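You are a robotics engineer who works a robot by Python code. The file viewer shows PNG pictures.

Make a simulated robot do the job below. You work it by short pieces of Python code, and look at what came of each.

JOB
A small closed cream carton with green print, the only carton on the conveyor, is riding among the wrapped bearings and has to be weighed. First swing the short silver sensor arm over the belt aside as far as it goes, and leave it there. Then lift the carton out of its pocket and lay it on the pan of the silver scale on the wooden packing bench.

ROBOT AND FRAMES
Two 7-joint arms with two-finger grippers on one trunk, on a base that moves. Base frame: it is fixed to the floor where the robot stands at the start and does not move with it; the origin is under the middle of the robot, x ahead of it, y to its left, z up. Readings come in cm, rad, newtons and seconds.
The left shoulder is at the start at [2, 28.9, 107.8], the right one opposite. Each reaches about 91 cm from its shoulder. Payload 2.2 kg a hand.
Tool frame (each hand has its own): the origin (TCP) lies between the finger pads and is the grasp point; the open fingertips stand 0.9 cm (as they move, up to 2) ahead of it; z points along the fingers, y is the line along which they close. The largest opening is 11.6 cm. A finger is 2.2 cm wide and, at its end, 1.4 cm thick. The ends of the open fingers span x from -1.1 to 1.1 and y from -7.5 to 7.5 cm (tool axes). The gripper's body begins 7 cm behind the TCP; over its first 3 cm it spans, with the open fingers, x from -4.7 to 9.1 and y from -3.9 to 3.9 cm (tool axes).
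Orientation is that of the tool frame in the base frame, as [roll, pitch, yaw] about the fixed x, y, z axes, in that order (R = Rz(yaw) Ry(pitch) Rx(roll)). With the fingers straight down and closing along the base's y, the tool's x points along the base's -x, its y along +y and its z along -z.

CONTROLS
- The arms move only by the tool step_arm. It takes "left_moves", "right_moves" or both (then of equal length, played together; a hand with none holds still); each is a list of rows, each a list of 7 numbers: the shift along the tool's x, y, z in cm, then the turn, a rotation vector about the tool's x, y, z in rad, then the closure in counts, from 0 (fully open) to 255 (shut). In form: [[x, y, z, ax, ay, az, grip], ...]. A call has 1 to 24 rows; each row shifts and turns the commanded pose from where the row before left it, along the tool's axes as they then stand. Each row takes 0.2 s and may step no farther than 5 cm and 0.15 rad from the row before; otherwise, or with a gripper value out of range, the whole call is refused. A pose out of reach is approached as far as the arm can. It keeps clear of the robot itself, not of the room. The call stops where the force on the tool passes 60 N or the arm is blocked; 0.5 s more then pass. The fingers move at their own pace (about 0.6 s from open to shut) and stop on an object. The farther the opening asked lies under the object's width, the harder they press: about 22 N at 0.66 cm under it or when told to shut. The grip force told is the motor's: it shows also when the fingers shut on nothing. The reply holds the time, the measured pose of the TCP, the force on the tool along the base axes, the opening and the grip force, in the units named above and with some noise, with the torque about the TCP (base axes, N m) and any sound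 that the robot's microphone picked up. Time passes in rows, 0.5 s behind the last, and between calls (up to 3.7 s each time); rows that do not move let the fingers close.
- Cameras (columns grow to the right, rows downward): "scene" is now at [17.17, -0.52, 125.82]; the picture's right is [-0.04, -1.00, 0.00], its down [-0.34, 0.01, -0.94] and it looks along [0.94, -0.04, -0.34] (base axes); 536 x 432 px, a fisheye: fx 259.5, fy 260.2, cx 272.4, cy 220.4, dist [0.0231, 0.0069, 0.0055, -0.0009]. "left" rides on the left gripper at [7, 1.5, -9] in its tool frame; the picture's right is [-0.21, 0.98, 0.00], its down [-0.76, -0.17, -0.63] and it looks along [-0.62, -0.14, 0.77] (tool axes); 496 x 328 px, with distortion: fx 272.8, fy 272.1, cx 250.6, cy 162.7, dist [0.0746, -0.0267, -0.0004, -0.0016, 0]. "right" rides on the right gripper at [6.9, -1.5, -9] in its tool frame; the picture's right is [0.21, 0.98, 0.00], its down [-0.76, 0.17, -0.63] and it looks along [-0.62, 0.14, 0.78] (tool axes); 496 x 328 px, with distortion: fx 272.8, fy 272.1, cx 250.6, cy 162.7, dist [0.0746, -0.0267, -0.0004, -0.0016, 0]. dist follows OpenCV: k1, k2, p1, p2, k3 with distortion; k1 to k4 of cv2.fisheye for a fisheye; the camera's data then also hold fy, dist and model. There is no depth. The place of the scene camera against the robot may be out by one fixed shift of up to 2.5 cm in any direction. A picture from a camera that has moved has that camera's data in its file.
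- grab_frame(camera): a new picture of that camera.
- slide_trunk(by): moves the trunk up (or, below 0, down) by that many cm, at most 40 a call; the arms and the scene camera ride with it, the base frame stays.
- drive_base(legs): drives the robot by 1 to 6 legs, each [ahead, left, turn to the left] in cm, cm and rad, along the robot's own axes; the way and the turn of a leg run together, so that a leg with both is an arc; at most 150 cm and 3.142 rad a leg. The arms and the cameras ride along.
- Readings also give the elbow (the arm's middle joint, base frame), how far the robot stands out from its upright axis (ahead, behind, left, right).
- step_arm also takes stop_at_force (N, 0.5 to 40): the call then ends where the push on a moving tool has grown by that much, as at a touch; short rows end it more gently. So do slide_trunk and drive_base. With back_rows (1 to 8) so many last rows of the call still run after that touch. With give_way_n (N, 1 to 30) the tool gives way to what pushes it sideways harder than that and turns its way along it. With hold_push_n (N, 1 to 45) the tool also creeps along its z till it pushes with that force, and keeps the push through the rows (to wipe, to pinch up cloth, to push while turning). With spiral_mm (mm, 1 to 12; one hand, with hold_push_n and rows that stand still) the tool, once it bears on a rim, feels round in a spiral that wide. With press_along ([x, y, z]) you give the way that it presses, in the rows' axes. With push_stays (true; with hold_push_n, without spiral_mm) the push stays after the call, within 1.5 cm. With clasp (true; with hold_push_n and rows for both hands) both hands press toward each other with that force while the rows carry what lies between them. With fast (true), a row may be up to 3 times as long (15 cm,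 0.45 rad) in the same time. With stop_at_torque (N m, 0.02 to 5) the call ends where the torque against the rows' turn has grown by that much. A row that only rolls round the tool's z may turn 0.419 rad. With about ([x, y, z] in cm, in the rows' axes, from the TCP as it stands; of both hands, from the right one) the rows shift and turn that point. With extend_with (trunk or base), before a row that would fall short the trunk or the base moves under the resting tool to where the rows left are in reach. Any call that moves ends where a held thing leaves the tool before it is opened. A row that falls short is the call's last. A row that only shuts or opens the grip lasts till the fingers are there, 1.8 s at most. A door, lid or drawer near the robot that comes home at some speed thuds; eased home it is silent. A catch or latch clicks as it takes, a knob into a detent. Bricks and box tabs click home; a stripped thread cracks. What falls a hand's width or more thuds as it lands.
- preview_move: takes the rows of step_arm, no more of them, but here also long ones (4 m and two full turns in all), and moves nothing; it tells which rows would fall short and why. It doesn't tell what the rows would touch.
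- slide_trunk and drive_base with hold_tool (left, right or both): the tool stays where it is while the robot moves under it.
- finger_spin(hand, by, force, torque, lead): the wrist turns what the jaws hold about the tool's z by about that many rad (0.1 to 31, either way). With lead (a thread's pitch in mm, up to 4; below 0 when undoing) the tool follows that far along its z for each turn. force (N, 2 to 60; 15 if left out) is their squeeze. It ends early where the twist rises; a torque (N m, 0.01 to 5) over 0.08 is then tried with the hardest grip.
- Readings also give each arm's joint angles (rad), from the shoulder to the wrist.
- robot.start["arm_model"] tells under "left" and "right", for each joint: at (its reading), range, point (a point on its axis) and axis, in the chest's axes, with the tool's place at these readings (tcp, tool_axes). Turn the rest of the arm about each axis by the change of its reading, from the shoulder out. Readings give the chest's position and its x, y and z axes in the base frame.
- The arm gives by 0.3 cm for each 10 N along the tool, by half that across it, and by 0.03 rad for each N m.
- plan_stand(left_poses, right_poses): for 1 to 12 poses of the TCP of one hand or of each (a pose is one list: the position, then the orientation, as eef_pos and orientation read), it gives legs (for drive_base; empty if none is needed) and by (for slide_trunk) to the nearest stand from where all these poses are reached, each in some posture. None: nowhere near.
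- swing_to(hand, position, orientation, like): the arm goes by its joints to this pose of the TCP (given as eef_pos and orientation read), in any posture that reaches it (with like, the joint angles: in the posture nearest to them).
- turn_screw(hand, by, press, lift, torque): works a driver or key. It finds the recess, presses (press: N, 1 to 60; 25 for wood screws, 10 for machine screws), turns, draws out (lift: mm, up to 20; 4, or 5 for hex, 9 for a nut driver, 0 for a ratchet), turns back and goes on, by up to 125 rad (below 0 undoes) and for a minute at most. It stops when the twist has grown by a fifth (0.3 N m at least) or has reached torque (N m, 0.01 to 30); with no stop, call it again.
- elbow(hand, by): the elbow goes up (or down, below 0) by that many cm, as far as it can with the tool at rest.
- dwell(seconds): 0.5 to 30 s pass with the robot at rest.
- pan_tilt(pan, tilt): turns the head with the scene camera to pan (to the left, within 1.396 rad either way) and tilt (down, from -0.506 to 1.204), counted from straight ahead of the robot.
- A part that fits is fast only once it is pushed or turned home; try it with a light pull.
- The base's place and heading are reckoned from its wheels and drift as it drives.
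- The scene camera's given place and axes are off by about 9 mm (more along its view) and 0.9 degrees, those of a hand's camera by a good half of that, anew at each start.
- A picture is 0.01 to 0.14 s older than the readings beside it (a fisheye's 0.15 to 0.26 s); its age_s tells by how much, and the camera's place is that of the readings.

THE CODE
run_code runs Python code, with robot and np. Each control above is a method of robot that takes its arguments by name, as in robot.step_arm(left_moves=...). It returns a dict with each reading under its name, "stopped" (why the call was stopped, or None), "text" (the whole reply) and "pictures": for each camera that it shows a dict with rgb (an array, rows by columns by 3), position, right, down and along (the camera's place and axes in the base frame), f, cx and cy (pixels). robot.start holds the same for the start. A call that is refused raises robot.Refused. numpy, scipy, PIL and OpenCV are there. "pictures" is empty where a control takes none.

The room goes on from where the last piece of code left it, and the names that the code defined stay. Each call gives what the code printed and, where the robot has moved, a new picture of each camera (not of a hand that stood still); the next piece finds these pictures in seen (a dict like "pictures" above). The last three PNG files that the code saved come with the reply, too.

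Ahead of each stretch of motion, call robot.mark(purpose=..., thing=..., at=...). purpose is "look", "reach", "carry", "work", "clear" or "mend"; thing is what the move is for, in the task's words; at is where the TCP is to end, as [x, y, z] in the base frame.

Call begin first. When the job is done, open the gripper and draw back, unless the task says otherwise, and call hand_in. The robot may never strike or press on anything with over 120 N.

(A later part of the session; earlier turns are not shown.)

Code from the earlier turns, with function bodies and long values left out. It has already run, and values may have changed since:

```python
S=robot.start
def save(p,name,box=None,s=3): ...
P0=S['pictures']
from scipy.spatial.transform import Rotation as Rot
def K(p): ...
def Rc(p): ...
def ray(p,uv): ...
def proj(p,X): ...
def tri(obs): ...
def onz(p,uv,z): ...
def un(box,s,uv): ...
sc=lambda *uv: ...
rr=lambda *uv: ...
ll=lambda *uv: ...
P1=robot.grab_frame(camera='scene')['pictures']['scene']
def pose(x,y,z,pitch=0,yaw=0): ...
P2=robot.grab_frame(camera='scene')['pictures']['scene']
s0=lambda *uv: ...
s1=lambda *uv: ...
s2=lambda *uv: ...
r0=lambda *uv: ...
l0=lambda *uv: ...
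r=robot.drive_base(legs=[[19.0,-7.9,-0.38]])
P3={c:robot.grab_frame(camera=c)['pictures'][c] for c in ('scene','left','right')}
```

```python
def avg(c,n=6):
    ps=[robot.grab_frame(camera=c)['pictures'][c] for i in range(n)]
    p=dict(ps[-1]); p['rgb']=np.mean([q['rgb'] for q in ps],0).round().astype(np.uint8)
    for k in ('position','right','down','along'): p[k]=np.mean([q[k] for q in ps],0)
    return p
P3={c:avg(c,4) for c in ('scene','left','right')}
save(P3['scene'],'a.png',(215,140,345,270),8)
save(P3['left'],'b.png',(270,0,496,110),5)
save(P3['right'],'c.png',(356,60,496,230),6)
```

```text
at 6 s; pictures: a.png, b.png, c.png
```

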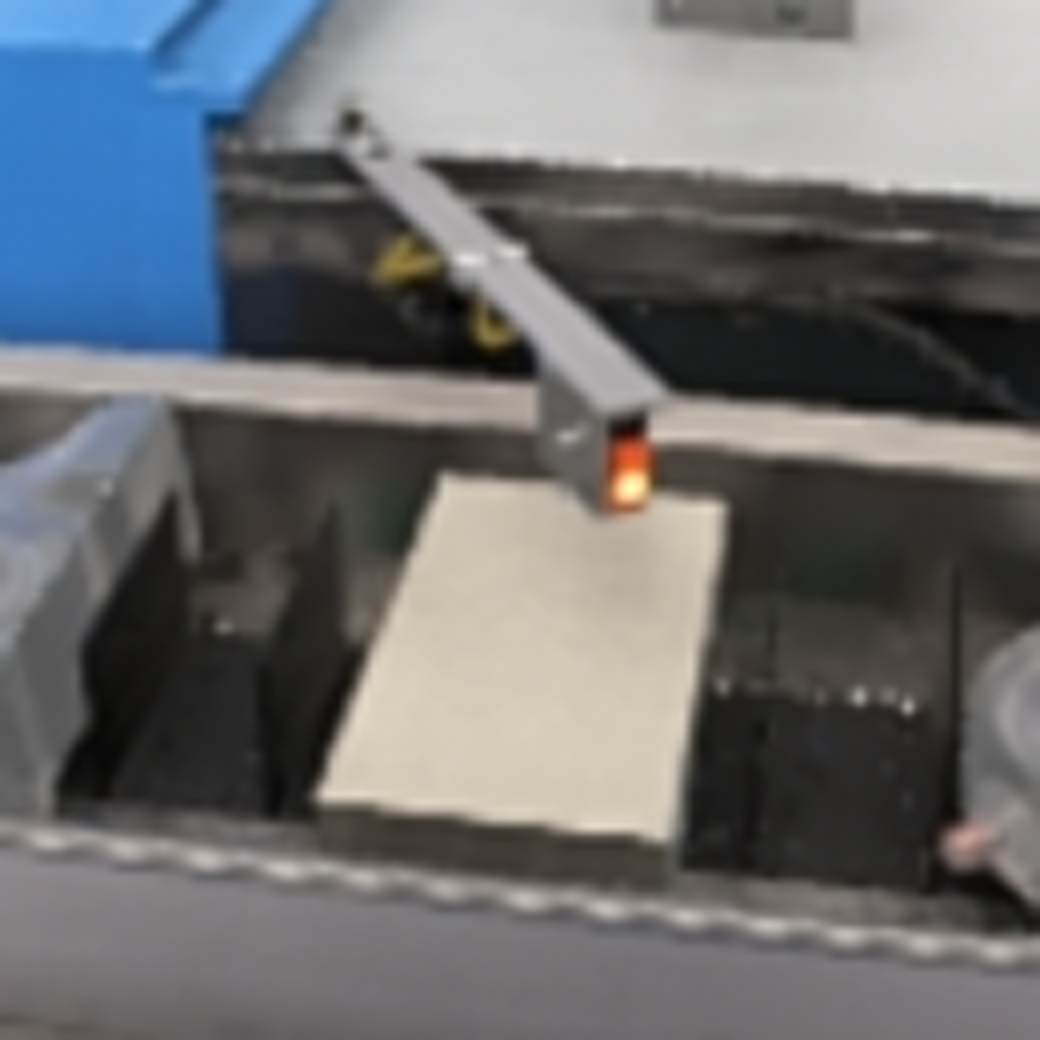

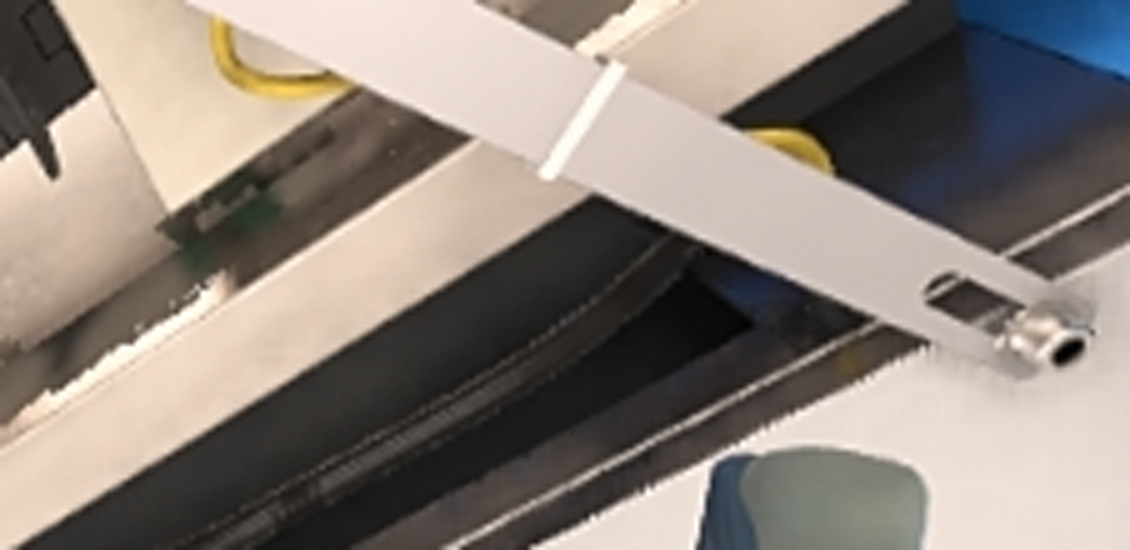

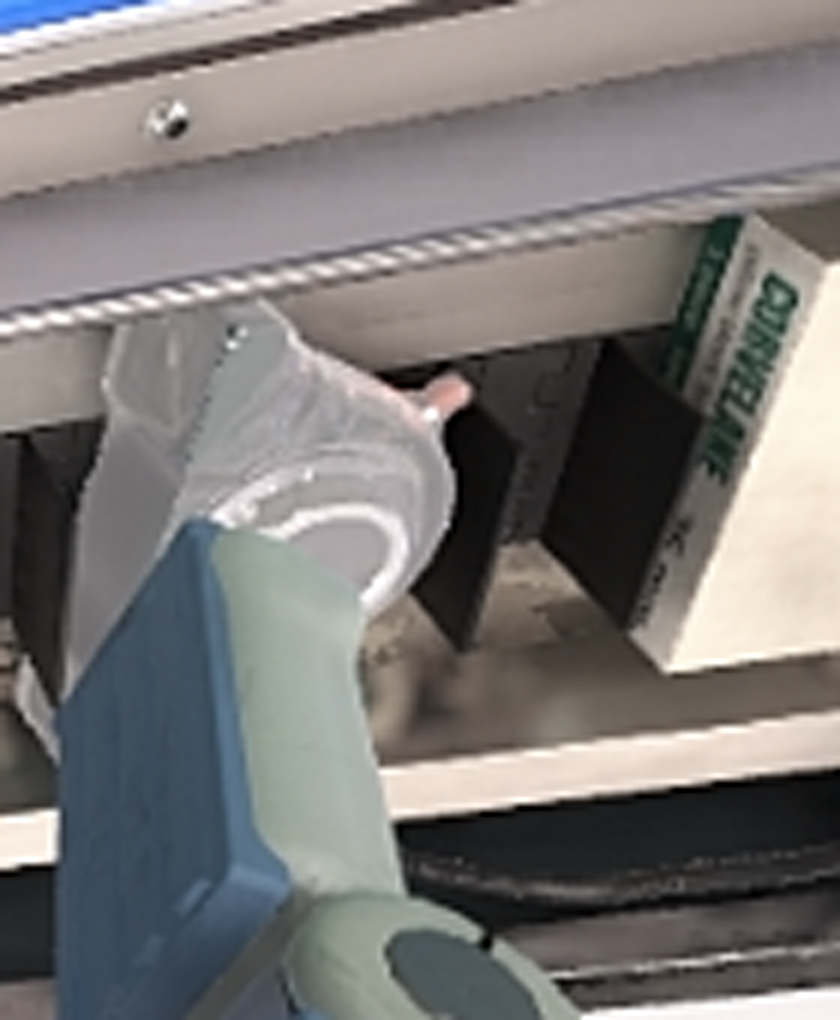

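```python
from scipy.optimize import least_squares
V={'s0':(P0['scene'],'scene',0),'r0':(P0['right'],'right',0),'l0':(P0['left'],'left',0),'s1':(P1,'scene',0),'s2':(P2,'scene',0),
   's3':(P3['scene'],'scene',1),'l3':(P3['left'],'left',1),'r3':(P3['right'],'right',1)}
h=lambda v,*uv:(v,un((0,0),2,uv))
Z={'s0':((190,180),6),'r0':((210,140),6),'l0':((40,100),5),'s3':((215,140),8),'l3':((270,0),5),'r3':((356,60),6)}
zz=lambda v,*uv:(v,un(*Z[v],uv))
OBS={
'NL':[zz('s0',390,604),zz('r0',614,236),zz('l0',390,185),zz('s3',314,800)],
'NR':[zz('s0',603,595),zz('r0',384,203),zz('l0',148,230),zz('s3',672,840),zz('r3',826,265)],
'FL':[zz('s0',388,430),zz('r0',494,504),zz('l0',605,512),zz('s3',442,474)],
'FR':[zz('s0',563,423),zz('r0',294,482),zz('s3',725,503),zz('l3',168,213),zz('r3',667,672)],
'bolt':[zz('s0',291,215),zz('r0',565,824),zz('l0',782,824),zz('s3',352,113),zz('l3',1068,351)],
'tie':[zz('s0',412,291),zz('r0',478,662),zz('l0',530,675),zz('s3',489,256),zz('l3',584,120)],
'led':[zz('s0',535,405),zz('r0',397,460),zz('s3',629,487)],
'tipR':[zz('s0',556,353),zz('r0',377,518),zz('s3',672,398)],
'tipL':[zz('s0',520,366),zz('r0',424,504),zz('s3',603,414)],
'screw1':[zz('s0',361,777),zz('r0',690,35),h('l0',233,176),h('s3',481,552),h('s2',833,503)],
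'screw2':[zz('s0',1018,733),h('r0',399,253),zz('r3',168,119),h('s3',766,584),h('s2',1035,576),h('s1',140,632)],
'nip':[zz('s0',752,582),zz('r0',158,211),zz('l0',80,320),zz('s3',963,843),zz('r3',450,392)],
'hinge':[h('s0',317,467),h('s2',680,304),h('l0',677,440),h('s3',340,337)],
'slot':[h('s0',281,724),h('s2',604,527),h('r0',956,171),h('s3',197,644)],
'start':[h('s0',762,738),h('s2',1024,728),h('s1',229,733),h('r0',437,45),h('s3',754,800)],
'estop':[h('s0',1006,642),h('s1',415,526),('r3',(158,22))],
'stain':[h('s0',672,413),h('r0',322,563),h('l0',133,603),h('l3',503,462),h('s3',771,312)],
'fs1':[h('s0',354,709),h('s2',661,538),h('r0',817,217),h('s3',306,625)],
'fs2':[h('s0',618,782),h('s2',857,711),h('r0',528,112),h('s3',603,757)],
'fs3':[h('s0',632,703),h('s2',920,636),h('r0',533,169),h('s3',618,690),h('l0',37,76)],
'tcorner':[h('s0',762,434),h('l3',303,451),h('s3',880,355),h('s1',135,443)],
}
def corr(p,cam,st,x):
    i=['scene','left','right'].index(cam);d=x[6*i:6*i+6]
    R=Rc(p);q=dict(p);pos=p['position']+R@d[:3];R=R@Rot.from_rotvec(d[3:]).as_matrix()
    if cam=='scene':
        hd=p.get('hd',0 if st==0 else -0.389)
        pos=pos+Rot.from_euler('z',hd).apply(x[21:24])
    if st==0:
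        T=Rot.from_euler('z',x[20]).as_matrix();pos=T@pos+[x[18],x[19],0];R=T@R
    q['position']=pos;q['right'],q['down'],q['along']=R.T;return q
sig=np.array([.5,.5,.8,.01,.01,.01]+[.3,.3,.4,.006,.006,.006]*2+[.5,.5,.01]+[1.2]*3)
def BA(extra=None):
    names=list(OBS)
    X0=np.array([tri([(V[v][0],uv) for v,uv in OBS[n]])[0] for n in names])
    def res(x):
        C={v:corr(*V[v],x) for v in V};X=x[24:].reshape(-1,3);out=[x[:24]/sig]
        for n,Xi in zip(names,X):
            for v,uv in OBS[n]: out.append((proj(C[v],Xi)[0]-uv)/.6)
        if extra: out.append(extra(C,dict(zip(names,X))))
        return np.concatenate(out)
    s=least_squares(res,np.r_[np.zeros(24),X0.ravel()],loss='soft_l1',x_scale='jac')
    cov=np.sqrt(np.diag(np.linalg.inv(s.jac.T@s.jac)))
    print('rms',np.sqrt(np.mean(s.fun[24:]**2))*.6,'max',np.abs(s.fun[24:]).max()*.6);print(s.x[:24].round(3))
    X=dict(zip(names,s.x[24:].reshape(-1,3)))
    for n,c in zip(names,cov[24:].reshape(-1,3)): print(n,X[n].round(2),c.round(2))
    return s.x[:24],X
cal,X=BA()
C={v:corr(*V[v],cal) for v in V}
```

```text
rms 0.44397542057566913 max 2.099948667478884
[ 7.200e-02 -1.800e-01  1.118e+00 -6.000e-03 -0.000e+00  0.000e+00
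  4.000e-03 -1.450e-01  2.800e-02 -1.000e-02 -0.000e+00 -2.500e-02
  5.000e-02  1.230e-01 -2.270e-01 -5.000e-03  1.000e-03  0.000e+00
 -5.760e-01 -2.170e-01 -4.000e-03  1.015e+00 -6.970e-01 -1.609e+00]
NL [71.85  0.17 89.07] [0.38 0.34 0.48]
NR [72.18 -8.31 89.02] [0.36 0.3  0.48]
FL [87.34  0.54 89.14] [0.47 0.36 0.51]
FR [87.61 -7.91 89.18] [0.43 0.3  0.51]
bolt [97.34  5.74 96.94] [0.49 0.4  0.47]
tie [88.23 -0.61 96.  ] [0.41 0.34 0.46]
led [80.   -6.02 93.81] [0.59 0.33 0.53]
tipR [80.22 -6.91 96.31] [0.6  0.32 0.51]
tipL [79.59 -5.32 95.97] [0.58 0.33 0.51]
screw1 [65.88  1.5  84.81] [0.37 0.35 0.51]
screw2 [ 66.43 -24.99  84.99] [0.35 0.27 0.53]
nip [ 76.78 -15.63  86.32] [0.39 0.28 0.51]
hinge [95.91 33.42 91.53] [0.73 0.63 0.57]
slot [47.57 21.39 86.2 ] [0.42 0.53 0.56]
start [ 47.67 -23.96  82.28] [0.37 0.27 0.58]
estop [ 50.86 -60.61  84.59] [0.35 0.46 0.61]
stain [108.4  -29.2   95.89] [0.65 0.35 0.52]
fs1 [57.11 18.43 78.11] [0.45 0.53 0.66]
fs2 [ 57.59 -13.01  61.91] [0.44 0.3  0.81]
fs3 [ 57.8  -13.05  78.35] [0.37 0.29 0.58]
tcorner [ 98.64 -43.59  95.18] [0.59 0.52 0.52]
at 6 s; pictures: none, as the robot has not moved
```

```python
def plane(p,uv1,uv2):
    o,d1=ray(p,uv1);_,d2=ray(p,uv2);n=np.cross(d1,d2);n/=np.linalg.norm(n);return n,n@o
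def line_at_y(pl,y):
    A=np.array([[n[0],n[2]] for n,c in pl]);b=np.array([c-n[1]*y for n,c in pl]);return np.linalg.lstsq(A,b,rcond=None)[0].round(2)
pz=lambda v,a,b:plane(C[v],zz(v,*a)[1],zz(v,*b)[1])
print('rear rail near edge',line_at_y([pz('l3',(0,447),(470,142)),pz('s3',(0,385),(1040,478)),pz('r0',(0,535),(900,640))],-5))
print('rear rail far edge',line_at_y([pz('l3',(20,547),(590,198)),pz('s3',(0,343),(1040,423)),pz('r0',(0,495),(900,600))],-5))
print('table edge',line_at_y([pz('l3',(535,547),(925,348)),pz('s3',(430,160),(1040,206)),pz('r0',(0,730),(520,782))],-5))
print('frame edge',line_at_y([pz('l3',(450,547),(880,324)),pz('s3',(480,200),(1040,241)),pz('r0',(0,690),(500,742))],-5))
print('front rail',line_at_y([pz('l0',(0,178),(900,0)),pz('s3',(0,835),(1040,955)),pz('r0',(0,90),(900,210))],-5))
R0=Rot.from_euler('xyz',[np.pi,0,np.pi])
def ori(yaw=0,pitch=0): return Rot.from_euler('z',yaw)*Rot.from_euler('y',-pitch)*R0
last=r
def cur(hand='left'): return np.array(last[hand+'_eef_pos'],float),Rot.from_euler('xyz',last[hand+'_orientation'])
def rows_from(poses,start=None):
    p,R=start or cur();rows=[]
    for q,Q,g in poses:
        rows.append([*map(float,R.inv().apply(np.array(q)-p)),*map(float,(R.inv()*Q).as_rotvec()),int(round(g))]);p,R=np.array(q,float),Q
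    return rows
def bez(ctrl,Q,g0,g1,n,start=None,ease=True):
    from math import comb
    p,R=start or cur();c=np.array([p]+list(ctrl),float);m=len(c)-1;w=(R.inv()*Q).as_rotvec();out=[]
    for i in range(1,n+1):
        t=i/n
        if ease: t=.6*(3*t*t-2*t**3)+.4*t
        out.append((sum(comb(m,k)*t**k*(1-t)**(m-k)*c[k] for k in range(m+1)),R*Rot.from_rotvec(w*t),g0+(g1-g0)*t))
    return out
def brief(r):
    for k in ('stopped','t','left_eef_pos','left_orientation','left_ft_force','left_moment','left_opening','left_gripper_force','left_elbow','left_joint angles','chest position'): print(k,r.get(k))
piv=np.array([97.3,5.7]);
def pushpose(a,rad=16.,off=2.1,z=95.5,pitch=.21):
    u=np.array([np.cos(a),np.sin(a)]);t=np.array([-u[1],u[0]]);xy=piv+rad*u-off*t
    return np.array([*xy,z]),ori(a+np.pi/2-2*np.pi,pitch)
a0=np.arctan2(-6.1-5.74,79.9-97.34)%(2*np.pi);print(np.degrees(a0))
hp=pushpose(a0,off=5.5,z=102.5);print(hp[0])
seq=bez([hp[0]],hp[1],0,255,8)+[(*pushpose(a0,off=3.6),255)]+[(*pushpose(a),255) for a in np.linspace(a0,np.radians(270),8)]
print(robot.preview_move(left_moves=rows_from(seq))['text'])
```

```text
rear rail near edge [89.9  90.51]
rear rail far edge [92.89 88.84]
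table edge [96.98 95.59]
frame edge [96.7  94.27]
front rail [69.37 88.95]
214.17254689617462
[ 80.97312459   1.26343158 102.5       ]
every row is in reach
at 6 s; pictures: scene
```

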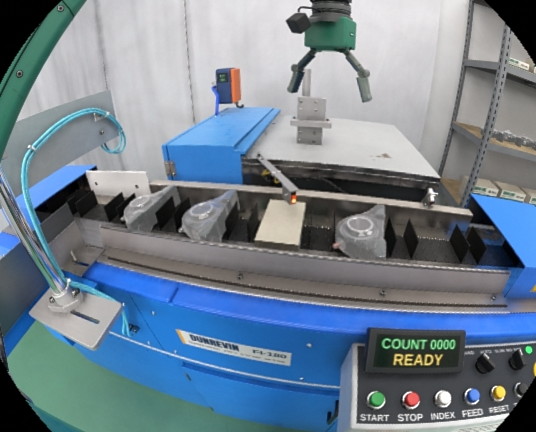

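```python
robot.mark(purpose="reach",thing="short silver sensor arm",at=pushpose(a0,off=3.2)[0].round(1).tolist())
last=robot.step_arm(left_moves=rows_from(bez([[80.5,1.5,110],hp[0]],hp[1],0,255,9)))
brief(last)
P4={c:avg(c,4) for c in ('scene','left')}
save(P4['left'],'a.png',None,2)
save(P4['scene'],'b.png',(200,90,350,260),6)
```

```text
stopped None
t 9.0
left_eef_pos [80.99, 1.5, 102.44]
left_orientation [-3.141, 0.211, 2.172]
left_ft_force [-0.5, -0.6, 0.0]
left_moment [0.01, 0.03, 0.01]
left_opening 0.0
left_gripper_force 17.5
left_elbow [50.93, 18.42, 137.59]
left_joint angles [2.698, 0.321, 0.052, 1.686, -0.237, -0.85, -0.557]
chest position [17.68, -11.43, 107.66]
at 9 s; pictures: scene, left, a.png, b.png
```

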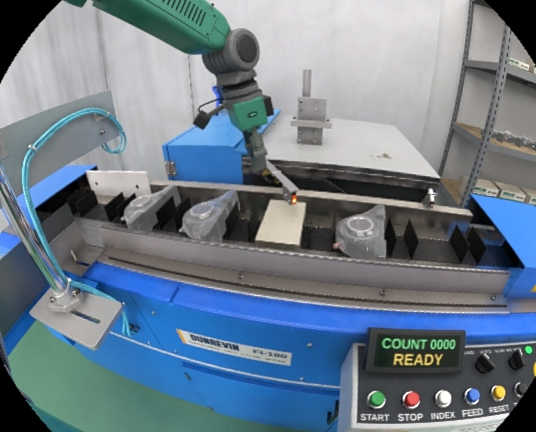

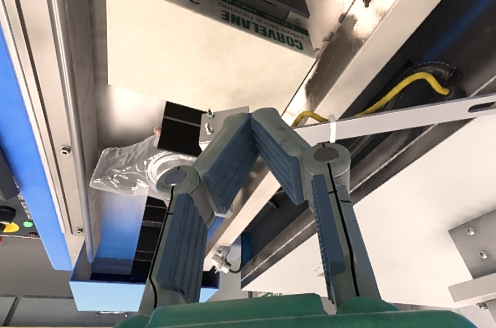

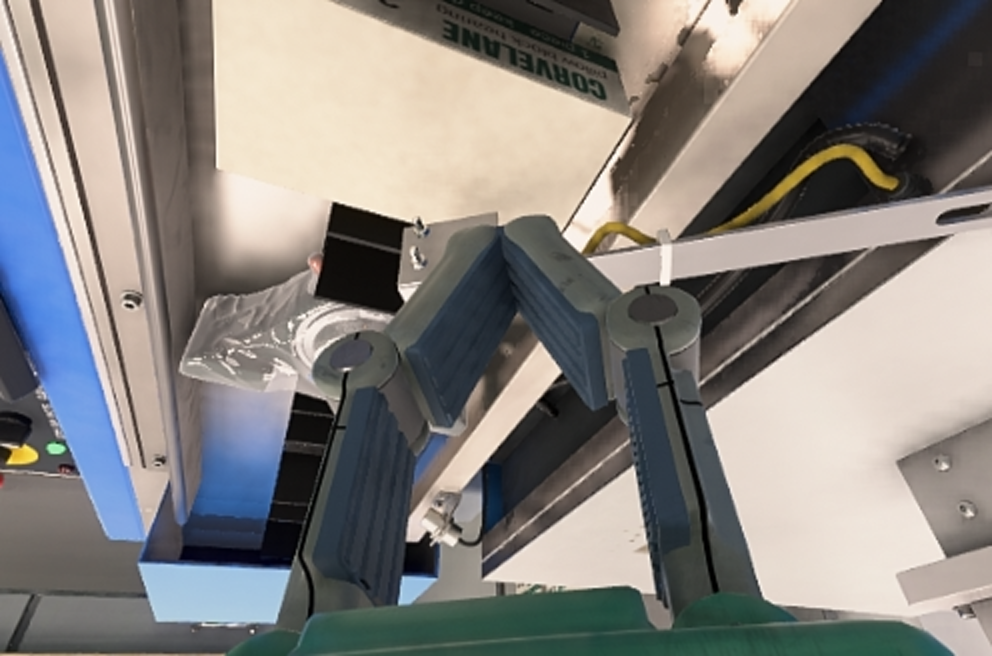

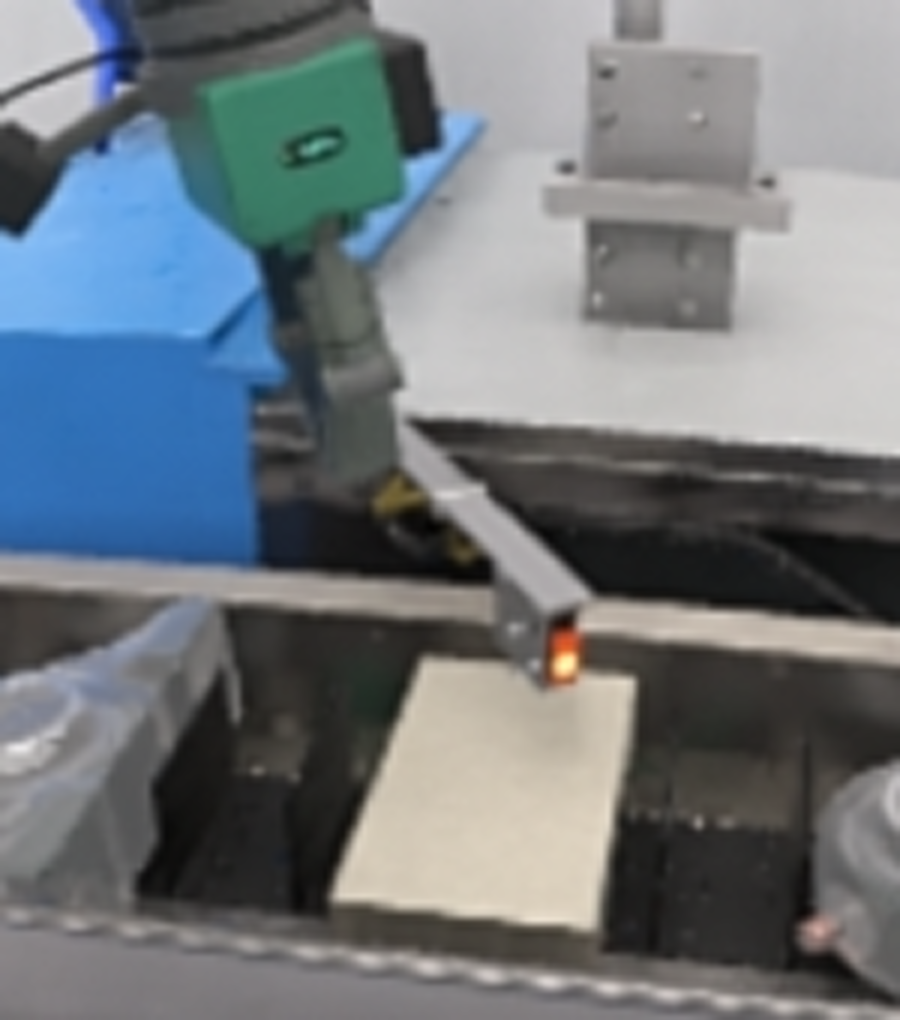

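```python
V['l4']=(P4['left'],'left',1);V['s4']=(P4['scene'],'scene',1)
OBS['NR'].append(h('l4',216,168));OBS['FL'].append(h('l4',631,117));OBS['tie'].append(h('l4',666,265));OBS['screw2'].append(h('l4',131,299));OBS['tcorner'].append(h('l4',482,579));OBS['tipL'].append(h('l4',397,285))
OBS['b1']=[h('l3',772,398),h('l4',942,463)];OBS['b2']=[h('l3',786,426),h('l4',966,509)]
OBS['slotend']=[zz('l3',925,283),h('l4',936,220)]
cal,X=BA()
C={v:corr(*V[v],cal) for v in V}
for n in OBS:
    print(n,[(v,(proj(C[v],X[n])[0]-uv).round(1).tolist()) for v,uv in OBS[n] if np.abs(proj(C[v],X[n])[0]-uv).max()>1])
p,R=cur()
o,d=ray(C['l4'],(250,112.5));o=R.inv().apply(o-p);d=R.inv().apply(d);print('tip',o+d*(1.1-o[0])/d[0])
print(proj(C['s4'],[p,p+R.apply([0,0,1]),p+R.apply([0,0,2])]),un((200,90),6,(365,485)))
```

```text
rms 0.4414813927593451 max 2.166733158909551
[ 1.590e-01 -1.440e-01  9.100e-01 -3.000e-03  1.000e-03  2.000e-03
 -2.730e-01 -5.500e-02  8.000e-03 -1.200e-02  0.000e+00 -2.200e-02
  1.050e-01  1.590e-01 -1.330e-01 -8.000e-03  1.000e-03  2.000e-03
 -4.170e-01 -4.450e-01 -4.000e-03  1.397e+00 -5.780e-01 -1.689e+00]
NL [71.89 -0.12 89.46] [0.21 0.2  0.31]
NR [72.2  -8.56 89.42] [0.18 0.19 0.28]
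FL [87.24  0.26 89.55] [0.17 0.17 0.32]
FR [87.51 -8.16 89.6 ] [0.18 0.17 0.32]
bolt [97.15  5.34 97.34] [0.18 0.17 0.32]
tie [88.11 -0.94 96.39] [0.13 0.16 0.29]
led [80.   -6.27 94.13] [0.47 0.2  0.4 ]
tipR [80.22 -7.16 96.61] [0.47 0.2  0.39]
tipL [79.77 -5.55 96.19] [0.17 0.18 0.28]
screw1 [65.98  1.21 85.21] [0.21 0.21 0.31]
screw2 [ 66.54 -25.06  85.28] [0.2  0.22 0.29]
nip [ 76.76 -15.8   86.72] [0.19 0.2  0.3 ]
hinge [95.79 32.8  92.02] [0.45 0.27 0.39]
slot [47.85 21.   86.55] [0.29 0.32 0.36]
start [ 47.91 -24.03  82.55] [0.29 0.24 0.39]
estop [ 50.98 -60.4   84.97] [0.32 0.38 0.48]
stain [108.05 -29.31  96.3 ] [0.26 0.25 0.34]
fs1 [57.33 18.05 78.54] [0.32 0.34 0.44]
fs2 [ 57.81 -13.14  62.4 ] [0.32 0.25 0.52]
fs3 [ 57.96 -13.2   78.75] [0.23 0.23 0.33]
tcorner [ 97.99 -43.29  95.83] [0.23 0.36 0.34]
b1 [111.23  -7.87  97.02] [0.2  0.19 0.32]
b2 [111.18  -7.94  99.56] [0.23 0.2  0.32]
slotend [94.97  3.75 96.29] [0.14 0.16 0.29]
NL []
NR []
FL []
FR []
bolt []
tie []
led []
tipR []
tipL []
screw1 []
screw2 [('s1', [-1.3, -0.1])]
nip []
hinge []
slot []
start [('s3', [-0.3, -2.2])]
estop [('s0', [-1.0, -0.9])]
stain [('s3', [-1.1, -0.1])]
fs1 []
fs2 []
fs3 []
tcorner [('l3', [-1.2, 0.6]), ('s3', [-1.1, 0.8]), ('s1', [-2.1, 0.2])]
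b1 []
b2 []
slotend []
tip [ 1.1        -0.10624011  1.48739848]
[[256.55788906 157.045141  ]
 [257.70406525 161.52292597]
 [258.83078284 165.92496846]] (260.4166666666667, 170.41666666666669)
at 9 s; pictures: none, as the robot has not moved
```

```python
piv=np.array([97.15,5.34]);a0=np.radians(214.8)
pp=lambda a,off=2.1,z=95.7:pushpose(a,rad=16.3,off=off,z=z)
q=pp(a0,3.0)
last=robot.step_arm(left_moves=rows_from(bez([pp(a0,4.2,96.5)[0],q[0]],q[1],255,255,5)))
brief(last)
if not last['stopped']:
    robot.mark(purpose="work",thing="short silver sensor arm",at=pp(np.radians(262))[0].round(1).tolist())
    seq=[(*pp(a0,o),255) for o in (2.7,2.45,2.25,2.05)]+[(*pp(a0+np.radians(d)),255) for d in np.cumsum([.7,.7,.7,.8,1,1.3]+[1.7]*14)]
    last=robot.step_arm(left_moves=rows_from(seq),stop_at_force=7)
    print(last['text'])
```

```text
stopped None
t 10.4
left_eef_pos [81.99, -1.71, 95.91]
left_orientation [-3.141, 0.211, 2.172]
left_ft_force [0.4, 0.3, -0.6]
left_moment [0.01, 0.01, 0.01]
left_opening 0.0
left_gripper_force 18.1
left_elbow [54.32, 15.3, 135.22]
left_joint angles [2.552, 0.284, 0.084, 1.688, -0.23, -0.707, -0.529]
chest position [17.7, -11.45, 107.66]
t: 15.8
left_eef_pos: [87.68, -8.38, 95.77]
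left_orientation: [3.139, 0.204, 2.684]
left_ft_force: [-3.4, 1.9, 0.0]
left_moment: [0.02, 0.05, -0.01]
left_opening: 0.0
left_gripper_force: 17.8
left_joint angles: [2.375, 0.037, 0.017, 1.375, -0.033, -0.796, -0.061]
left_elbow: [56.14, 5.62, 131.75]
right_eef_pos: [49.95, -45.67, 122.72]
right_orientation: [3.142, -0.002, 2.751]
right_ft_force: [-0.5, 0.8, 0.6]
right_moment: [0.02, 0.02, 0.01]
right_opening: 11.44
right_gripper_force: 0.1
right_joint angles: [2.964, 0.106, 0.393, 1.513, -0.166, -1.503, 0.384]
right_elbow: [15.6, -44.95, 142.87]
left joints allow a turn about the tool's z of: [3.491, -2.793]
trunk travel left (down, up): [-22.1, 26.9]
robot x, y, heading: [17.31, -11.62, -0.389]
stands out: [67.1, 30.4, 35.2, 38.3]
chest position: [17.64, -11.38, 107.73]
chest axes: [[0.9247, -0.3807, -0.0035], [0.3807, 0.9247, -0.0005], [0.0034, -0.0008, 1.0]]
head pan, tilt: [0.6, 0.599]
at 16 s; pictures: scene, left
```

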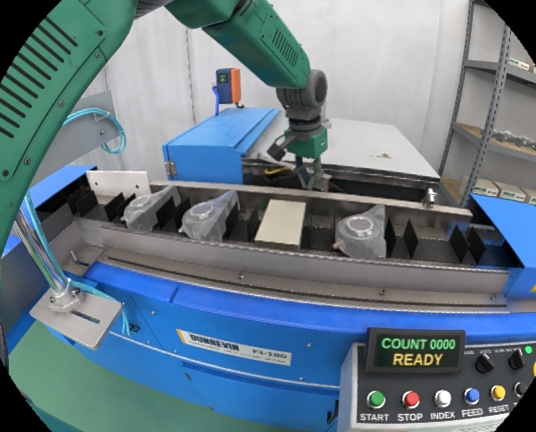

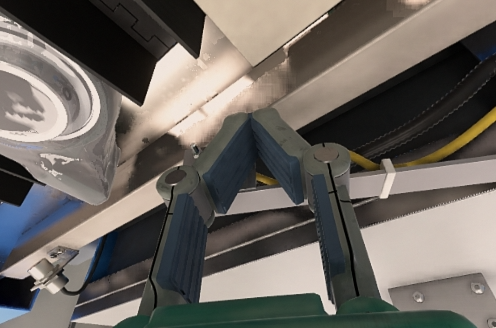

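```python
a1=a0+np.radians(29.0)
seq=[(*pp(a1+np.radians(d)),255) for d in np.cumsum([1.0]*24)]
last=robot.step_arm(left_moves=rows_from(seq,start=pp(a1)),stop_at_force=7)
print(last['text'])
P5={c:avg(c,3) for c in ('scene','left')}
save(P5['left'],'a.png',None,2)
save(P5['scene'],'b.png',(230,110,380,260),6)
```

```text
t: 19.9
left_eef_pos: [91.82, -10.4, 95.64]
left_orientation: [-3.139, 0.199, 2.97]
left_ft_force: [-4.8, 3.1, 0.6]
left_moment: [0.03, 0.05, -0.03]
left_opening: 0.0
left_gripper_force: 17.4
left_joint angles: [2.241, -0.044, -0.061, 1.117, 0.04, -0.929, 0.202]
left_elbow: [57.89, 1.77, 127.69]
right_eef_pos: [49.91, -45.74, 122.88]
right_orientation: [3.142, -0.002, 2.751]
right_ft_force: [0.1, 0.0, -0.2]
right_moment: [0.01, -0.03, -0.01]
right_opening: 11.44
right_gripper_force: 0.1
right_joint angles: [2.964, 0.106, 0.393, 1.511, -0.166, -1.503, 0.384]
right_elbow: [15.6, -44.95, 142.87]
left joints allow a turn about the tool's z of: [3.665, -3.142]
trunk travel left (down, up): [-22.1, 26.9]
robot x, y, heading: [17.31, -11.61, -0.389]
stands out: [71.8, 30.4, 34.9, 38.3]
chest position: [17.62, -11.4, 107.73]
chest axes: [[0.9246, -0.3808, -0.0033], [0.3808, 0.9247, -0.0003], [0.0032, -0.001, 1.0]]
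head pan, tilt: [0.6, 0.599]
stopped in row 18 (left hand): the force on the tool changed by as much as was asked; the commanded pose now lies on the row's line, as far along as the tool got
at 20 s; pictures: scene, left, a.png, b.png
```

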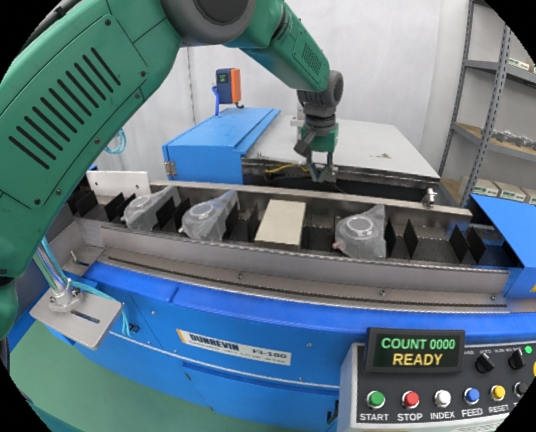

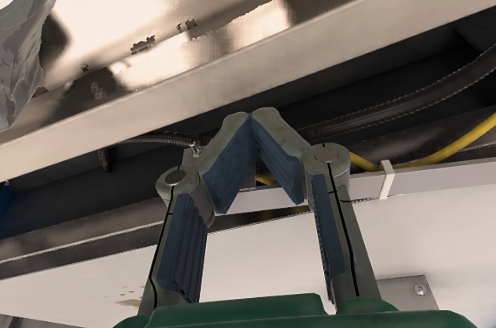

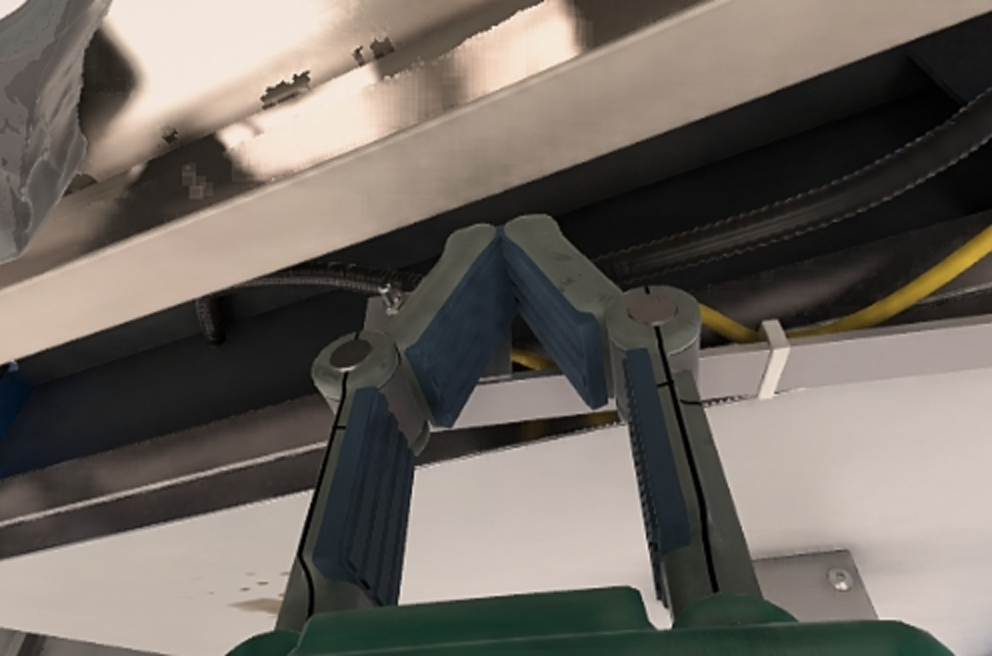

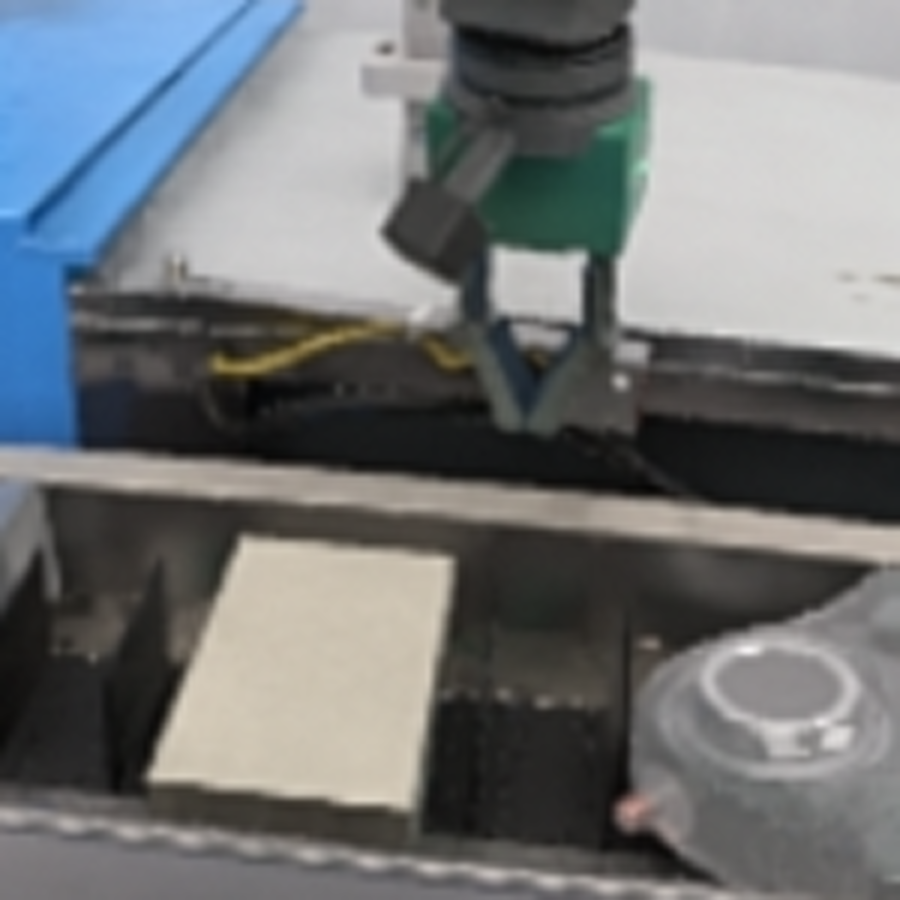

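```python
C['l5']=corr(P5['left'],'left',1,cal)
t=onz(C['l5'],un((0,0),2,(774,371)),96.39);print('tie',t,np.degrees(np.arctan2(t[1]-piv[1],t[0]-piv[0]))%360)
T=lambda obs:tri([(C[v],uv) for v,uv in obs])
print('2nd right divider near top',T([h('l4',314,296),zz('r3',520,450),zz('l0',53,378)]))
print('1st right divider near top',T([h('l4',326,232),zz('r3',703,413)]))
print('2nd right divider far top',T([zz('r3',470,650),h('l3',494,118),zz('r0',138,426),zz('s3',957,560)]))
print('1st right divider far top',T([zz('r3',627,630),zz('l3',55,178),zz('r0',262,442)]))
print('1st left divider far top',T([zz('r0',577,478),zz('s3',335,500),zz('l0',645,457),h('l4',617,37)]))
print('1st left divider far bottom',T([zz('r0',557,392),zz('l0',677,368),zz('s3',268,645)]))
print('1st left divider near bottom',T([zz('l0',583,203),zz('s3',272,818)]))
print('1st left divider near top',T([zz('l0',545,288),zz('r0',642,325)]))
for z in (81,82,83,84): print(z,onz(C['l0'],zz('l0',677,368)[1],z),onz(C['r3'],zz('r3',540,540)[1],z),onz(C['l0'],zz('l0',445,113)[1],z),onz(C['l0'],zz('l0',545,262)[1],z))
save(P4['left'],'a.png',(90,0,340,170),4)
```

```text
tie [95.11 -5.57 96.39] 259.4088847931922
2nd right divider near top (array([ 77.1 , -15.16,  89.7 ]), [[-0.1, 0.2], [-0.0, -0.3], [0.3, 0.2]])
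1st right divider near top (array([ 76.9 , -10.26,  89.61]), [[-0.6, -0.6], [-0.2, 0.4]])
2nd right divider far top (array([ 85.16, -14.96,  89.92]), [[-0.8, -0.0], [-0.8, -0.4], [0.1, 0.4], [-0.6, -0.1]])
1st right divider far top (array([ 85.27, -10.02,  89.72]), [[-0.1, -0.3], [0.1, -0.1], [-0.1, 0.2]])
1st left divider far top (array([84.81,  2.83, 89.73]), [[-0.3, 0.4], [-0.0, 0.5], [-0.1, 0.8], [-1.0, -2.4]])
1st left divider far bottom (array([84.03,  3.58, 85.42]), [[4.2, -0.4], [1.1, -0.8], [5.2, -0.8]])
1st left divider near bottom (array([76.58,  2.62, 84.64]), [[0.0, -0.1], [0.1, -0.1]])
1st left divider near top (array([76.61,  2.59, 89.15]), [[0.0, -1.4], [-0.3, 1.0]])
81 [87.75  0.81 81.  ] [88.72 -7.3  81.  ] [74.06 -2.7  81.  ] [81.26 -2.19 81.  ]
82 [86.94  1.38 82.  ] [87.82 -8.03 82.  ] [73.56 -2.06 82.  ] [80.59 -1.56 82.  ]
83 [86.13  1.94 83.  ] [86.93 -8.76 83.  ] [73.06 -1.41 83.  ] [79.93 -0.93 83.  ]
84 [85.32  2.5  84.  ] [86.03 -9.49 84.  ] [72.56 -0.77 84.  ] [79.27 -0.3  84.  ]
at 20 s; pictures: a.png
```

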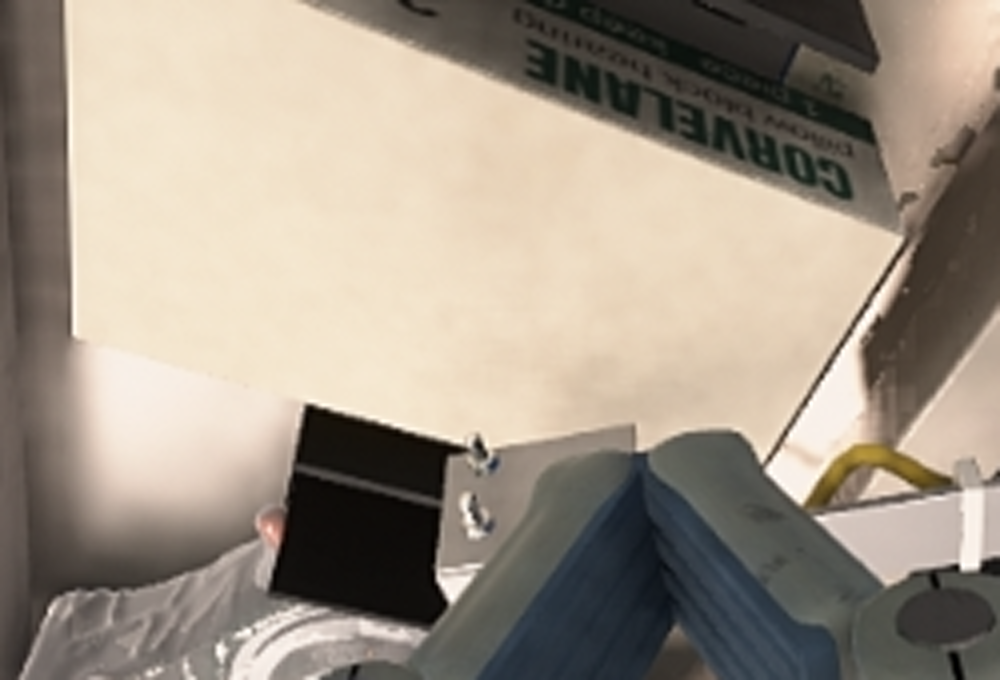

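```python
cc=(X['NL']+X['NR']+X['FL']+X['FR'])/4;e=X['FL']+X['FR']-X['NL']-X['NR'];cyaw=np.arctan2(e[1],e[0]);print(cc,cyaw)
robot.mark(purpose="reach",thing="cream carton with green print",at=[79.7,-3.95,87.6])
seq=bez([[85,-9,97],[79.7,-4,97.5],[79.7,-3.95,93.0]],ori(cyaw,0),255,57,11)
gs=[255,255,220,170,120,80,57,57,57,57,57]
seq=[(p,R,g) for (p,R,_),g in zip(seq,gs)]
last=robot.step_arm(left_moves=rows_from(seq))
brief(last)
P6={c:avg(c,4) for c in ('scene','left','right')}
save(P6['left'],'a.png',None,2)
save(P6['scene'],'b.png',(225,130,355,260),8)
save(P6['right'],'c.png',(396,60,496,230),6)
```

```text
[79.70830828 -4.1438523  89.50780566] 0.025325754082815576
stopped None
t 23.3
left_eef_pos [79.88, -4.0, 92.94]
left_orientation [3.141, 0.013, -3.105]
left_ft_force [-0.5, -0.3, -0.3]
left_moment [-0.01, 0.0, -0.01]
left_opening 8.9
left_gripper_force 0.1
left_elbow [53.34, 3.98, 134.29]
left_joint angles [2.459, -0.04, -0.086, 1.623, 0.108, -0.827, 0.314]
chest position [17.66, -11.41, 107.73]
at 23 s; pictures: scene, left, a.png, b.png, c.png
```

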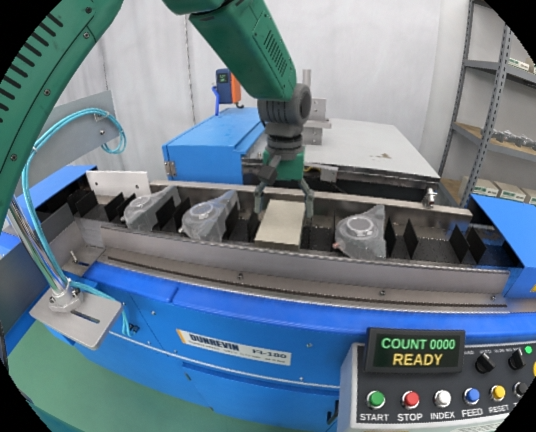

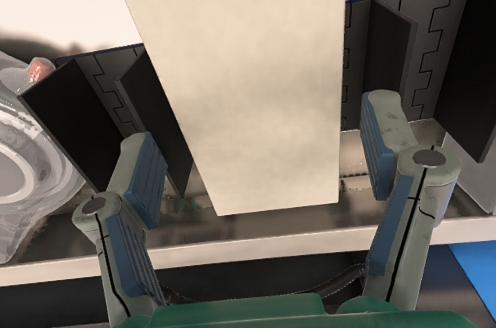

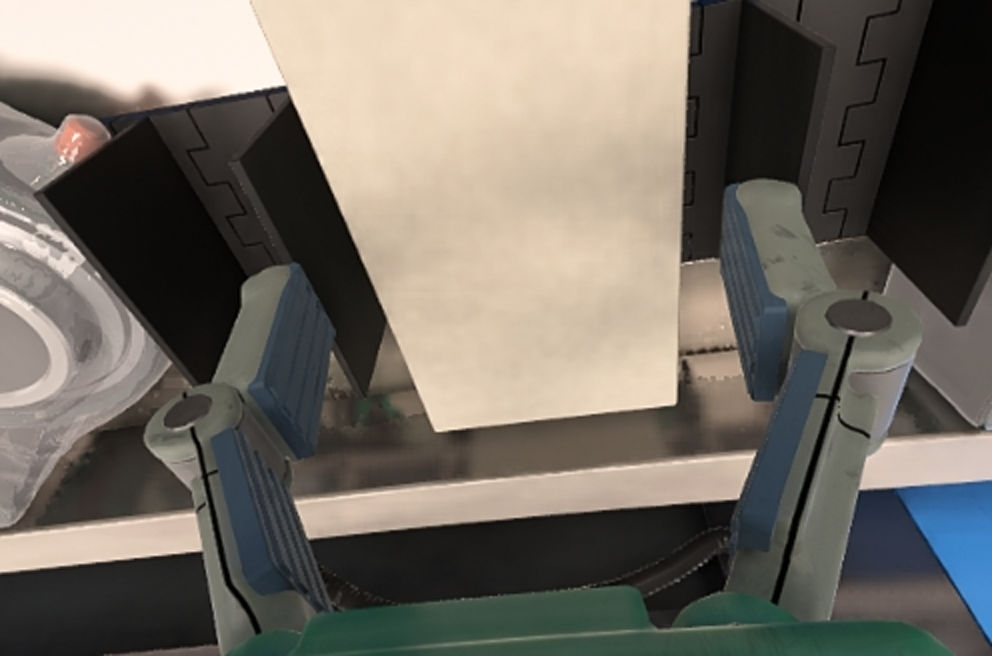

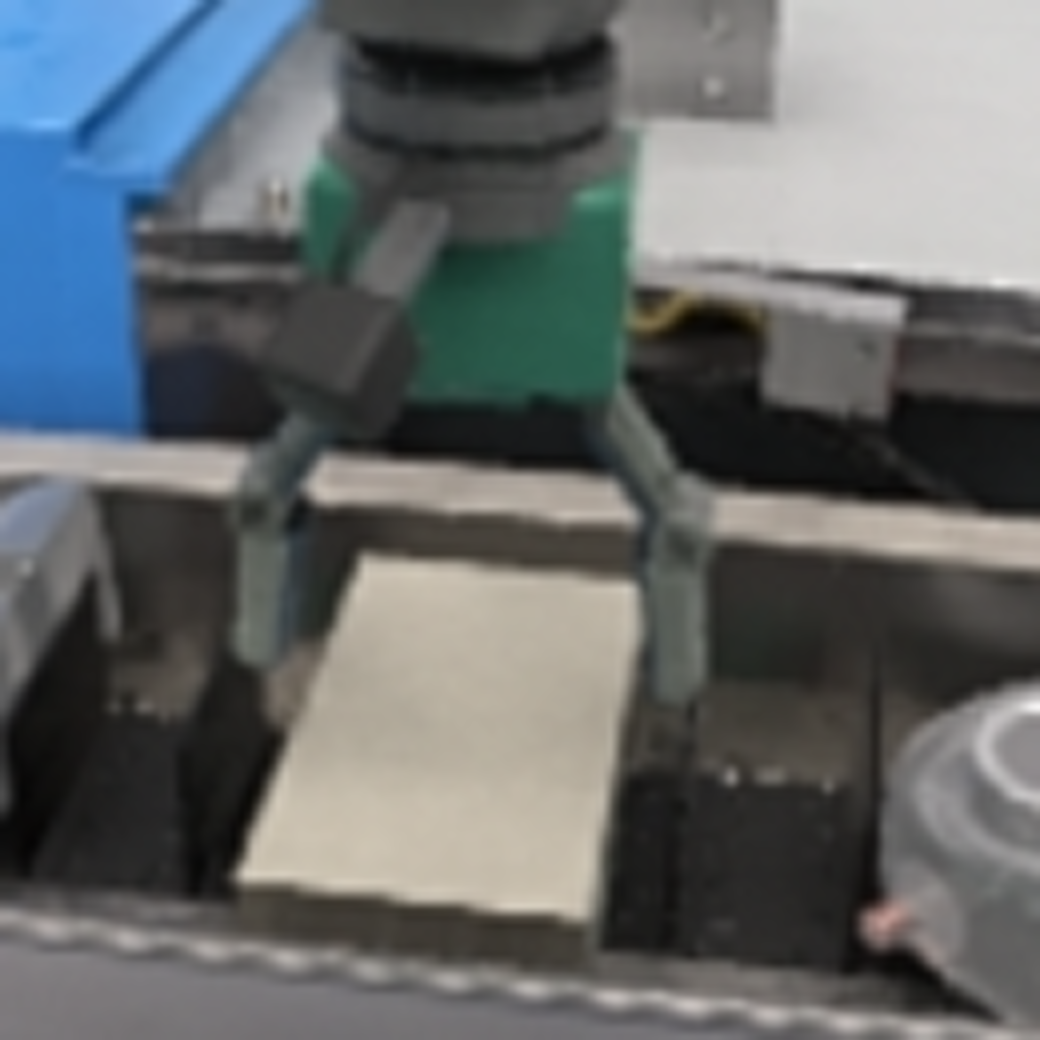

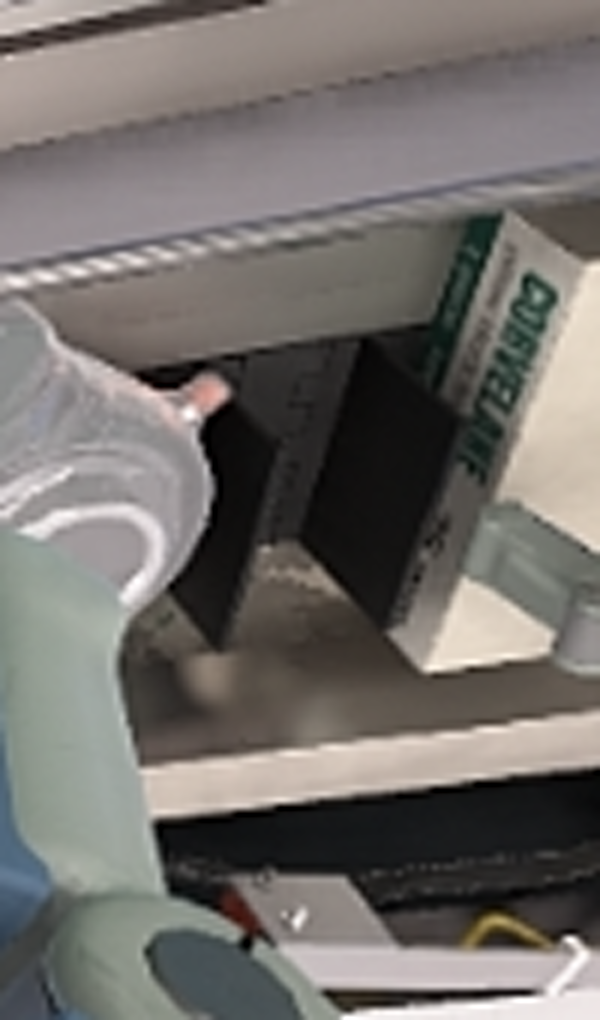

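```python
V['l6']=(P6['left'],'left',1)
OBS['FL'].append(h('l6',676,404));OBS['FR'].append(h('l6',436,432))
OBS['dR1n']=[h('l6',240,160),h('l4',326,231),zz('r3',703,413)]
OBS['dR2n']=[h('l6',41,194),h('l4',314,295),zz('l0',53,378)]
cal,X=BA()
C={v:corr(*V[v],cal) for v in V}
g=robot.grab_frame(camera='left')
rs=[robot.grab_frame(camera='left') for i in range(6)]
print([k for k in rs[0]])
p,R=cur()
def tool_x(uv,x=1.1,v='l6'):
    o,d=ray(C[v],un((0,0),2,uv));o=R.inv().apply(o-p);d=R.inv().apply(d);return (o+d*(x-o[0])/d[0]).round(2)
for n,uv in dict(Rtip_in=(300,265),Rtip_out=(243,286),Rpad_top=(262,386),Rback=(213,380),Rkn=(186,409),Ltip_in=(723,190),Ltip_out=(797,187),Lpad_top=(764,308),Lback=(835,285),Lkn=(858,315)).items(): print(n,tool_x(uv),(p+R.apply(tool_x(uv))).round(2))
zt=(X['FL'][2]+X['FR'][2])/2
for n,uv,z in [('cR0',(250,0),zt),('cR1',(343,216),zt),('cR2',(436,432),zt),('cL0',(691,0),zt),('cL1',(684,200),zt),('cL2',(676,404),zt),('dRn',(240,160),zt+.15),('dRf',(367,396),zt+.15),('dLn',(822,49),zt+.15),('dLm',(803,185),zt+.15)]:
    print(n,onz(C['l6'],un((0,0),2,uv),z))
im=dict(P6['left']);im['rgb']=(255*(im['rgb']/255.)**.6).astype(np.uint8)
save(im,'a.png',(60,30,240,240),5);save(im,'b.png',(310,0,480,210),5)
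```

```text
rms 0.4456577527992319 max 2.209446172986077
[ 0.203 -0.156  0.987 -0.004  0.003  0.002 -0.366 -0.11  -0.247 -0.012
  0.002 -0.02   0.091  0.091 -0.417 -0.006  0.     0.004 -0.41  -0.273
 -0.003  1.015 -0.519 -1.566]
NL [7.176e+01 2.000e-02 8.944e+01] [0.15 0.13 0.31]
NR [72.06 -8.44 89.41] [0.08 0.1  0.29]
FL [87.26  0.32 89.4 ] [0.08 0.09 0.3 ]
FR [87.42 -8.06 89.51] [0.11 0.08 0.3 ]
bolt [97.12  5.5  97.37] [0.17 0.12 0.33]
tie [88.02 -0.81 96.42] [0.08 0.09 0.3 ]
led [79.94 -6.15 94.1 ] [0.45 0.13 0.42]
tipR [80.16 -7.05 96.59] [0.45 0.13 0.4 ]
tipL [79.64 -5.45 96.21] [0.07 0.1  0.3 ]
screw1 [65.84  1.37 85.18] [0.13 0.13 0.31]
screw2 [ 66.38 -25.    85.23] [0.13 0.14 0.3 ]
nip [ 76.66 -15.71  86.66] [0.13 0.11 0.3 ]
hinge [95.95 33.1  91.93] [0.42 0.23 0.4 ]
slot [47.68 21.26 86.52] [0.22 0.26 0.36]
start [ 47.69 -23.94  82.49] [0.22 0.16 0.4 ]
estop [ 50.69 -60.43  84.93] [0.27 0.32 0.48]
stain [108.1  -29.35  96.24] [0.26 0.19 0.34]
fs1 [57.19 18.28 78.48] [0.26 0.3  0.43]
fs2 [ 57.6  -13.02  62.31] [0.26 0.16 0.51]
fs3 [ 57.79 -13.08  78.66] [0.14 0.14 0.33]
tcorner [ 97.92 -43.32  95.85] [0.23 0.32 0.34]
b1 [111.25  -7.78  97.13] [0.21 0.15 0.32]
b2 [111.18  -7.83  99.69] [0.2  0.14 0.32]
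slotend [94.91  3.92 96.36] [0.14 0.1  0.3 ]
dR1n [ 76.83 -10.08  89.59] [0.07 0.09 0.29]
dR2n [ 76.98 -15.07  89.6 ] [0.09 0.18 0.33]
['stopped', 'text', 'taken', 'pictures']
Rtip_in [ 1.1  -5.13  1.99] [78.99 -9.16 90.93]
Rtip_out [ 1.1  -6.36  1.45] [ 79.03 -10.39  91.47]
Rpad_top [ 1.1  -4.57 -2.08] [78.92 -8.61 95.  ]
Rback [ 1.1  -5.67 -1.73] [78.97 -9.71 94.65]
Rkn [ 1.1  -5.87 -2.4 ] [78.96 -9.91 95.32]
Ltip_in [1.1  4.63 2.1 ] [78.64  0.59 90.83]
Ltip_out [1.1  5.94 1.67] [78.59  1.9  91.26]
Lpad_top [ 1.1   4.12 -1.91] [7.861e+01 7.000e-02 9.484e+01]
Lback [ 1.1   5.3  -1.59] [78.57  1.25 94.52]
Lkn [ 1.1   5.29 -2.36] [78.56  1.24 95.29]
cR0 [73.91 -8.4  89.46]
cR1 [78.63 -8.32 89.46]
cR2 [87.45 -8.08 89.46]
cL0 [7.524e+01 2.000e-02 8.946e+01]
cL1 [79.53  0.15 89.46]
cL2 [87.2   0.28 89.46]
dRn [ 76.83 -10.06  89.61]
dRf [85.08 -9.81 89.61]
dLn [76.53  2.59 89.61]
dLm [79.52  2.81 89.61]
at 23 s; pictures: a.png, b.png
```

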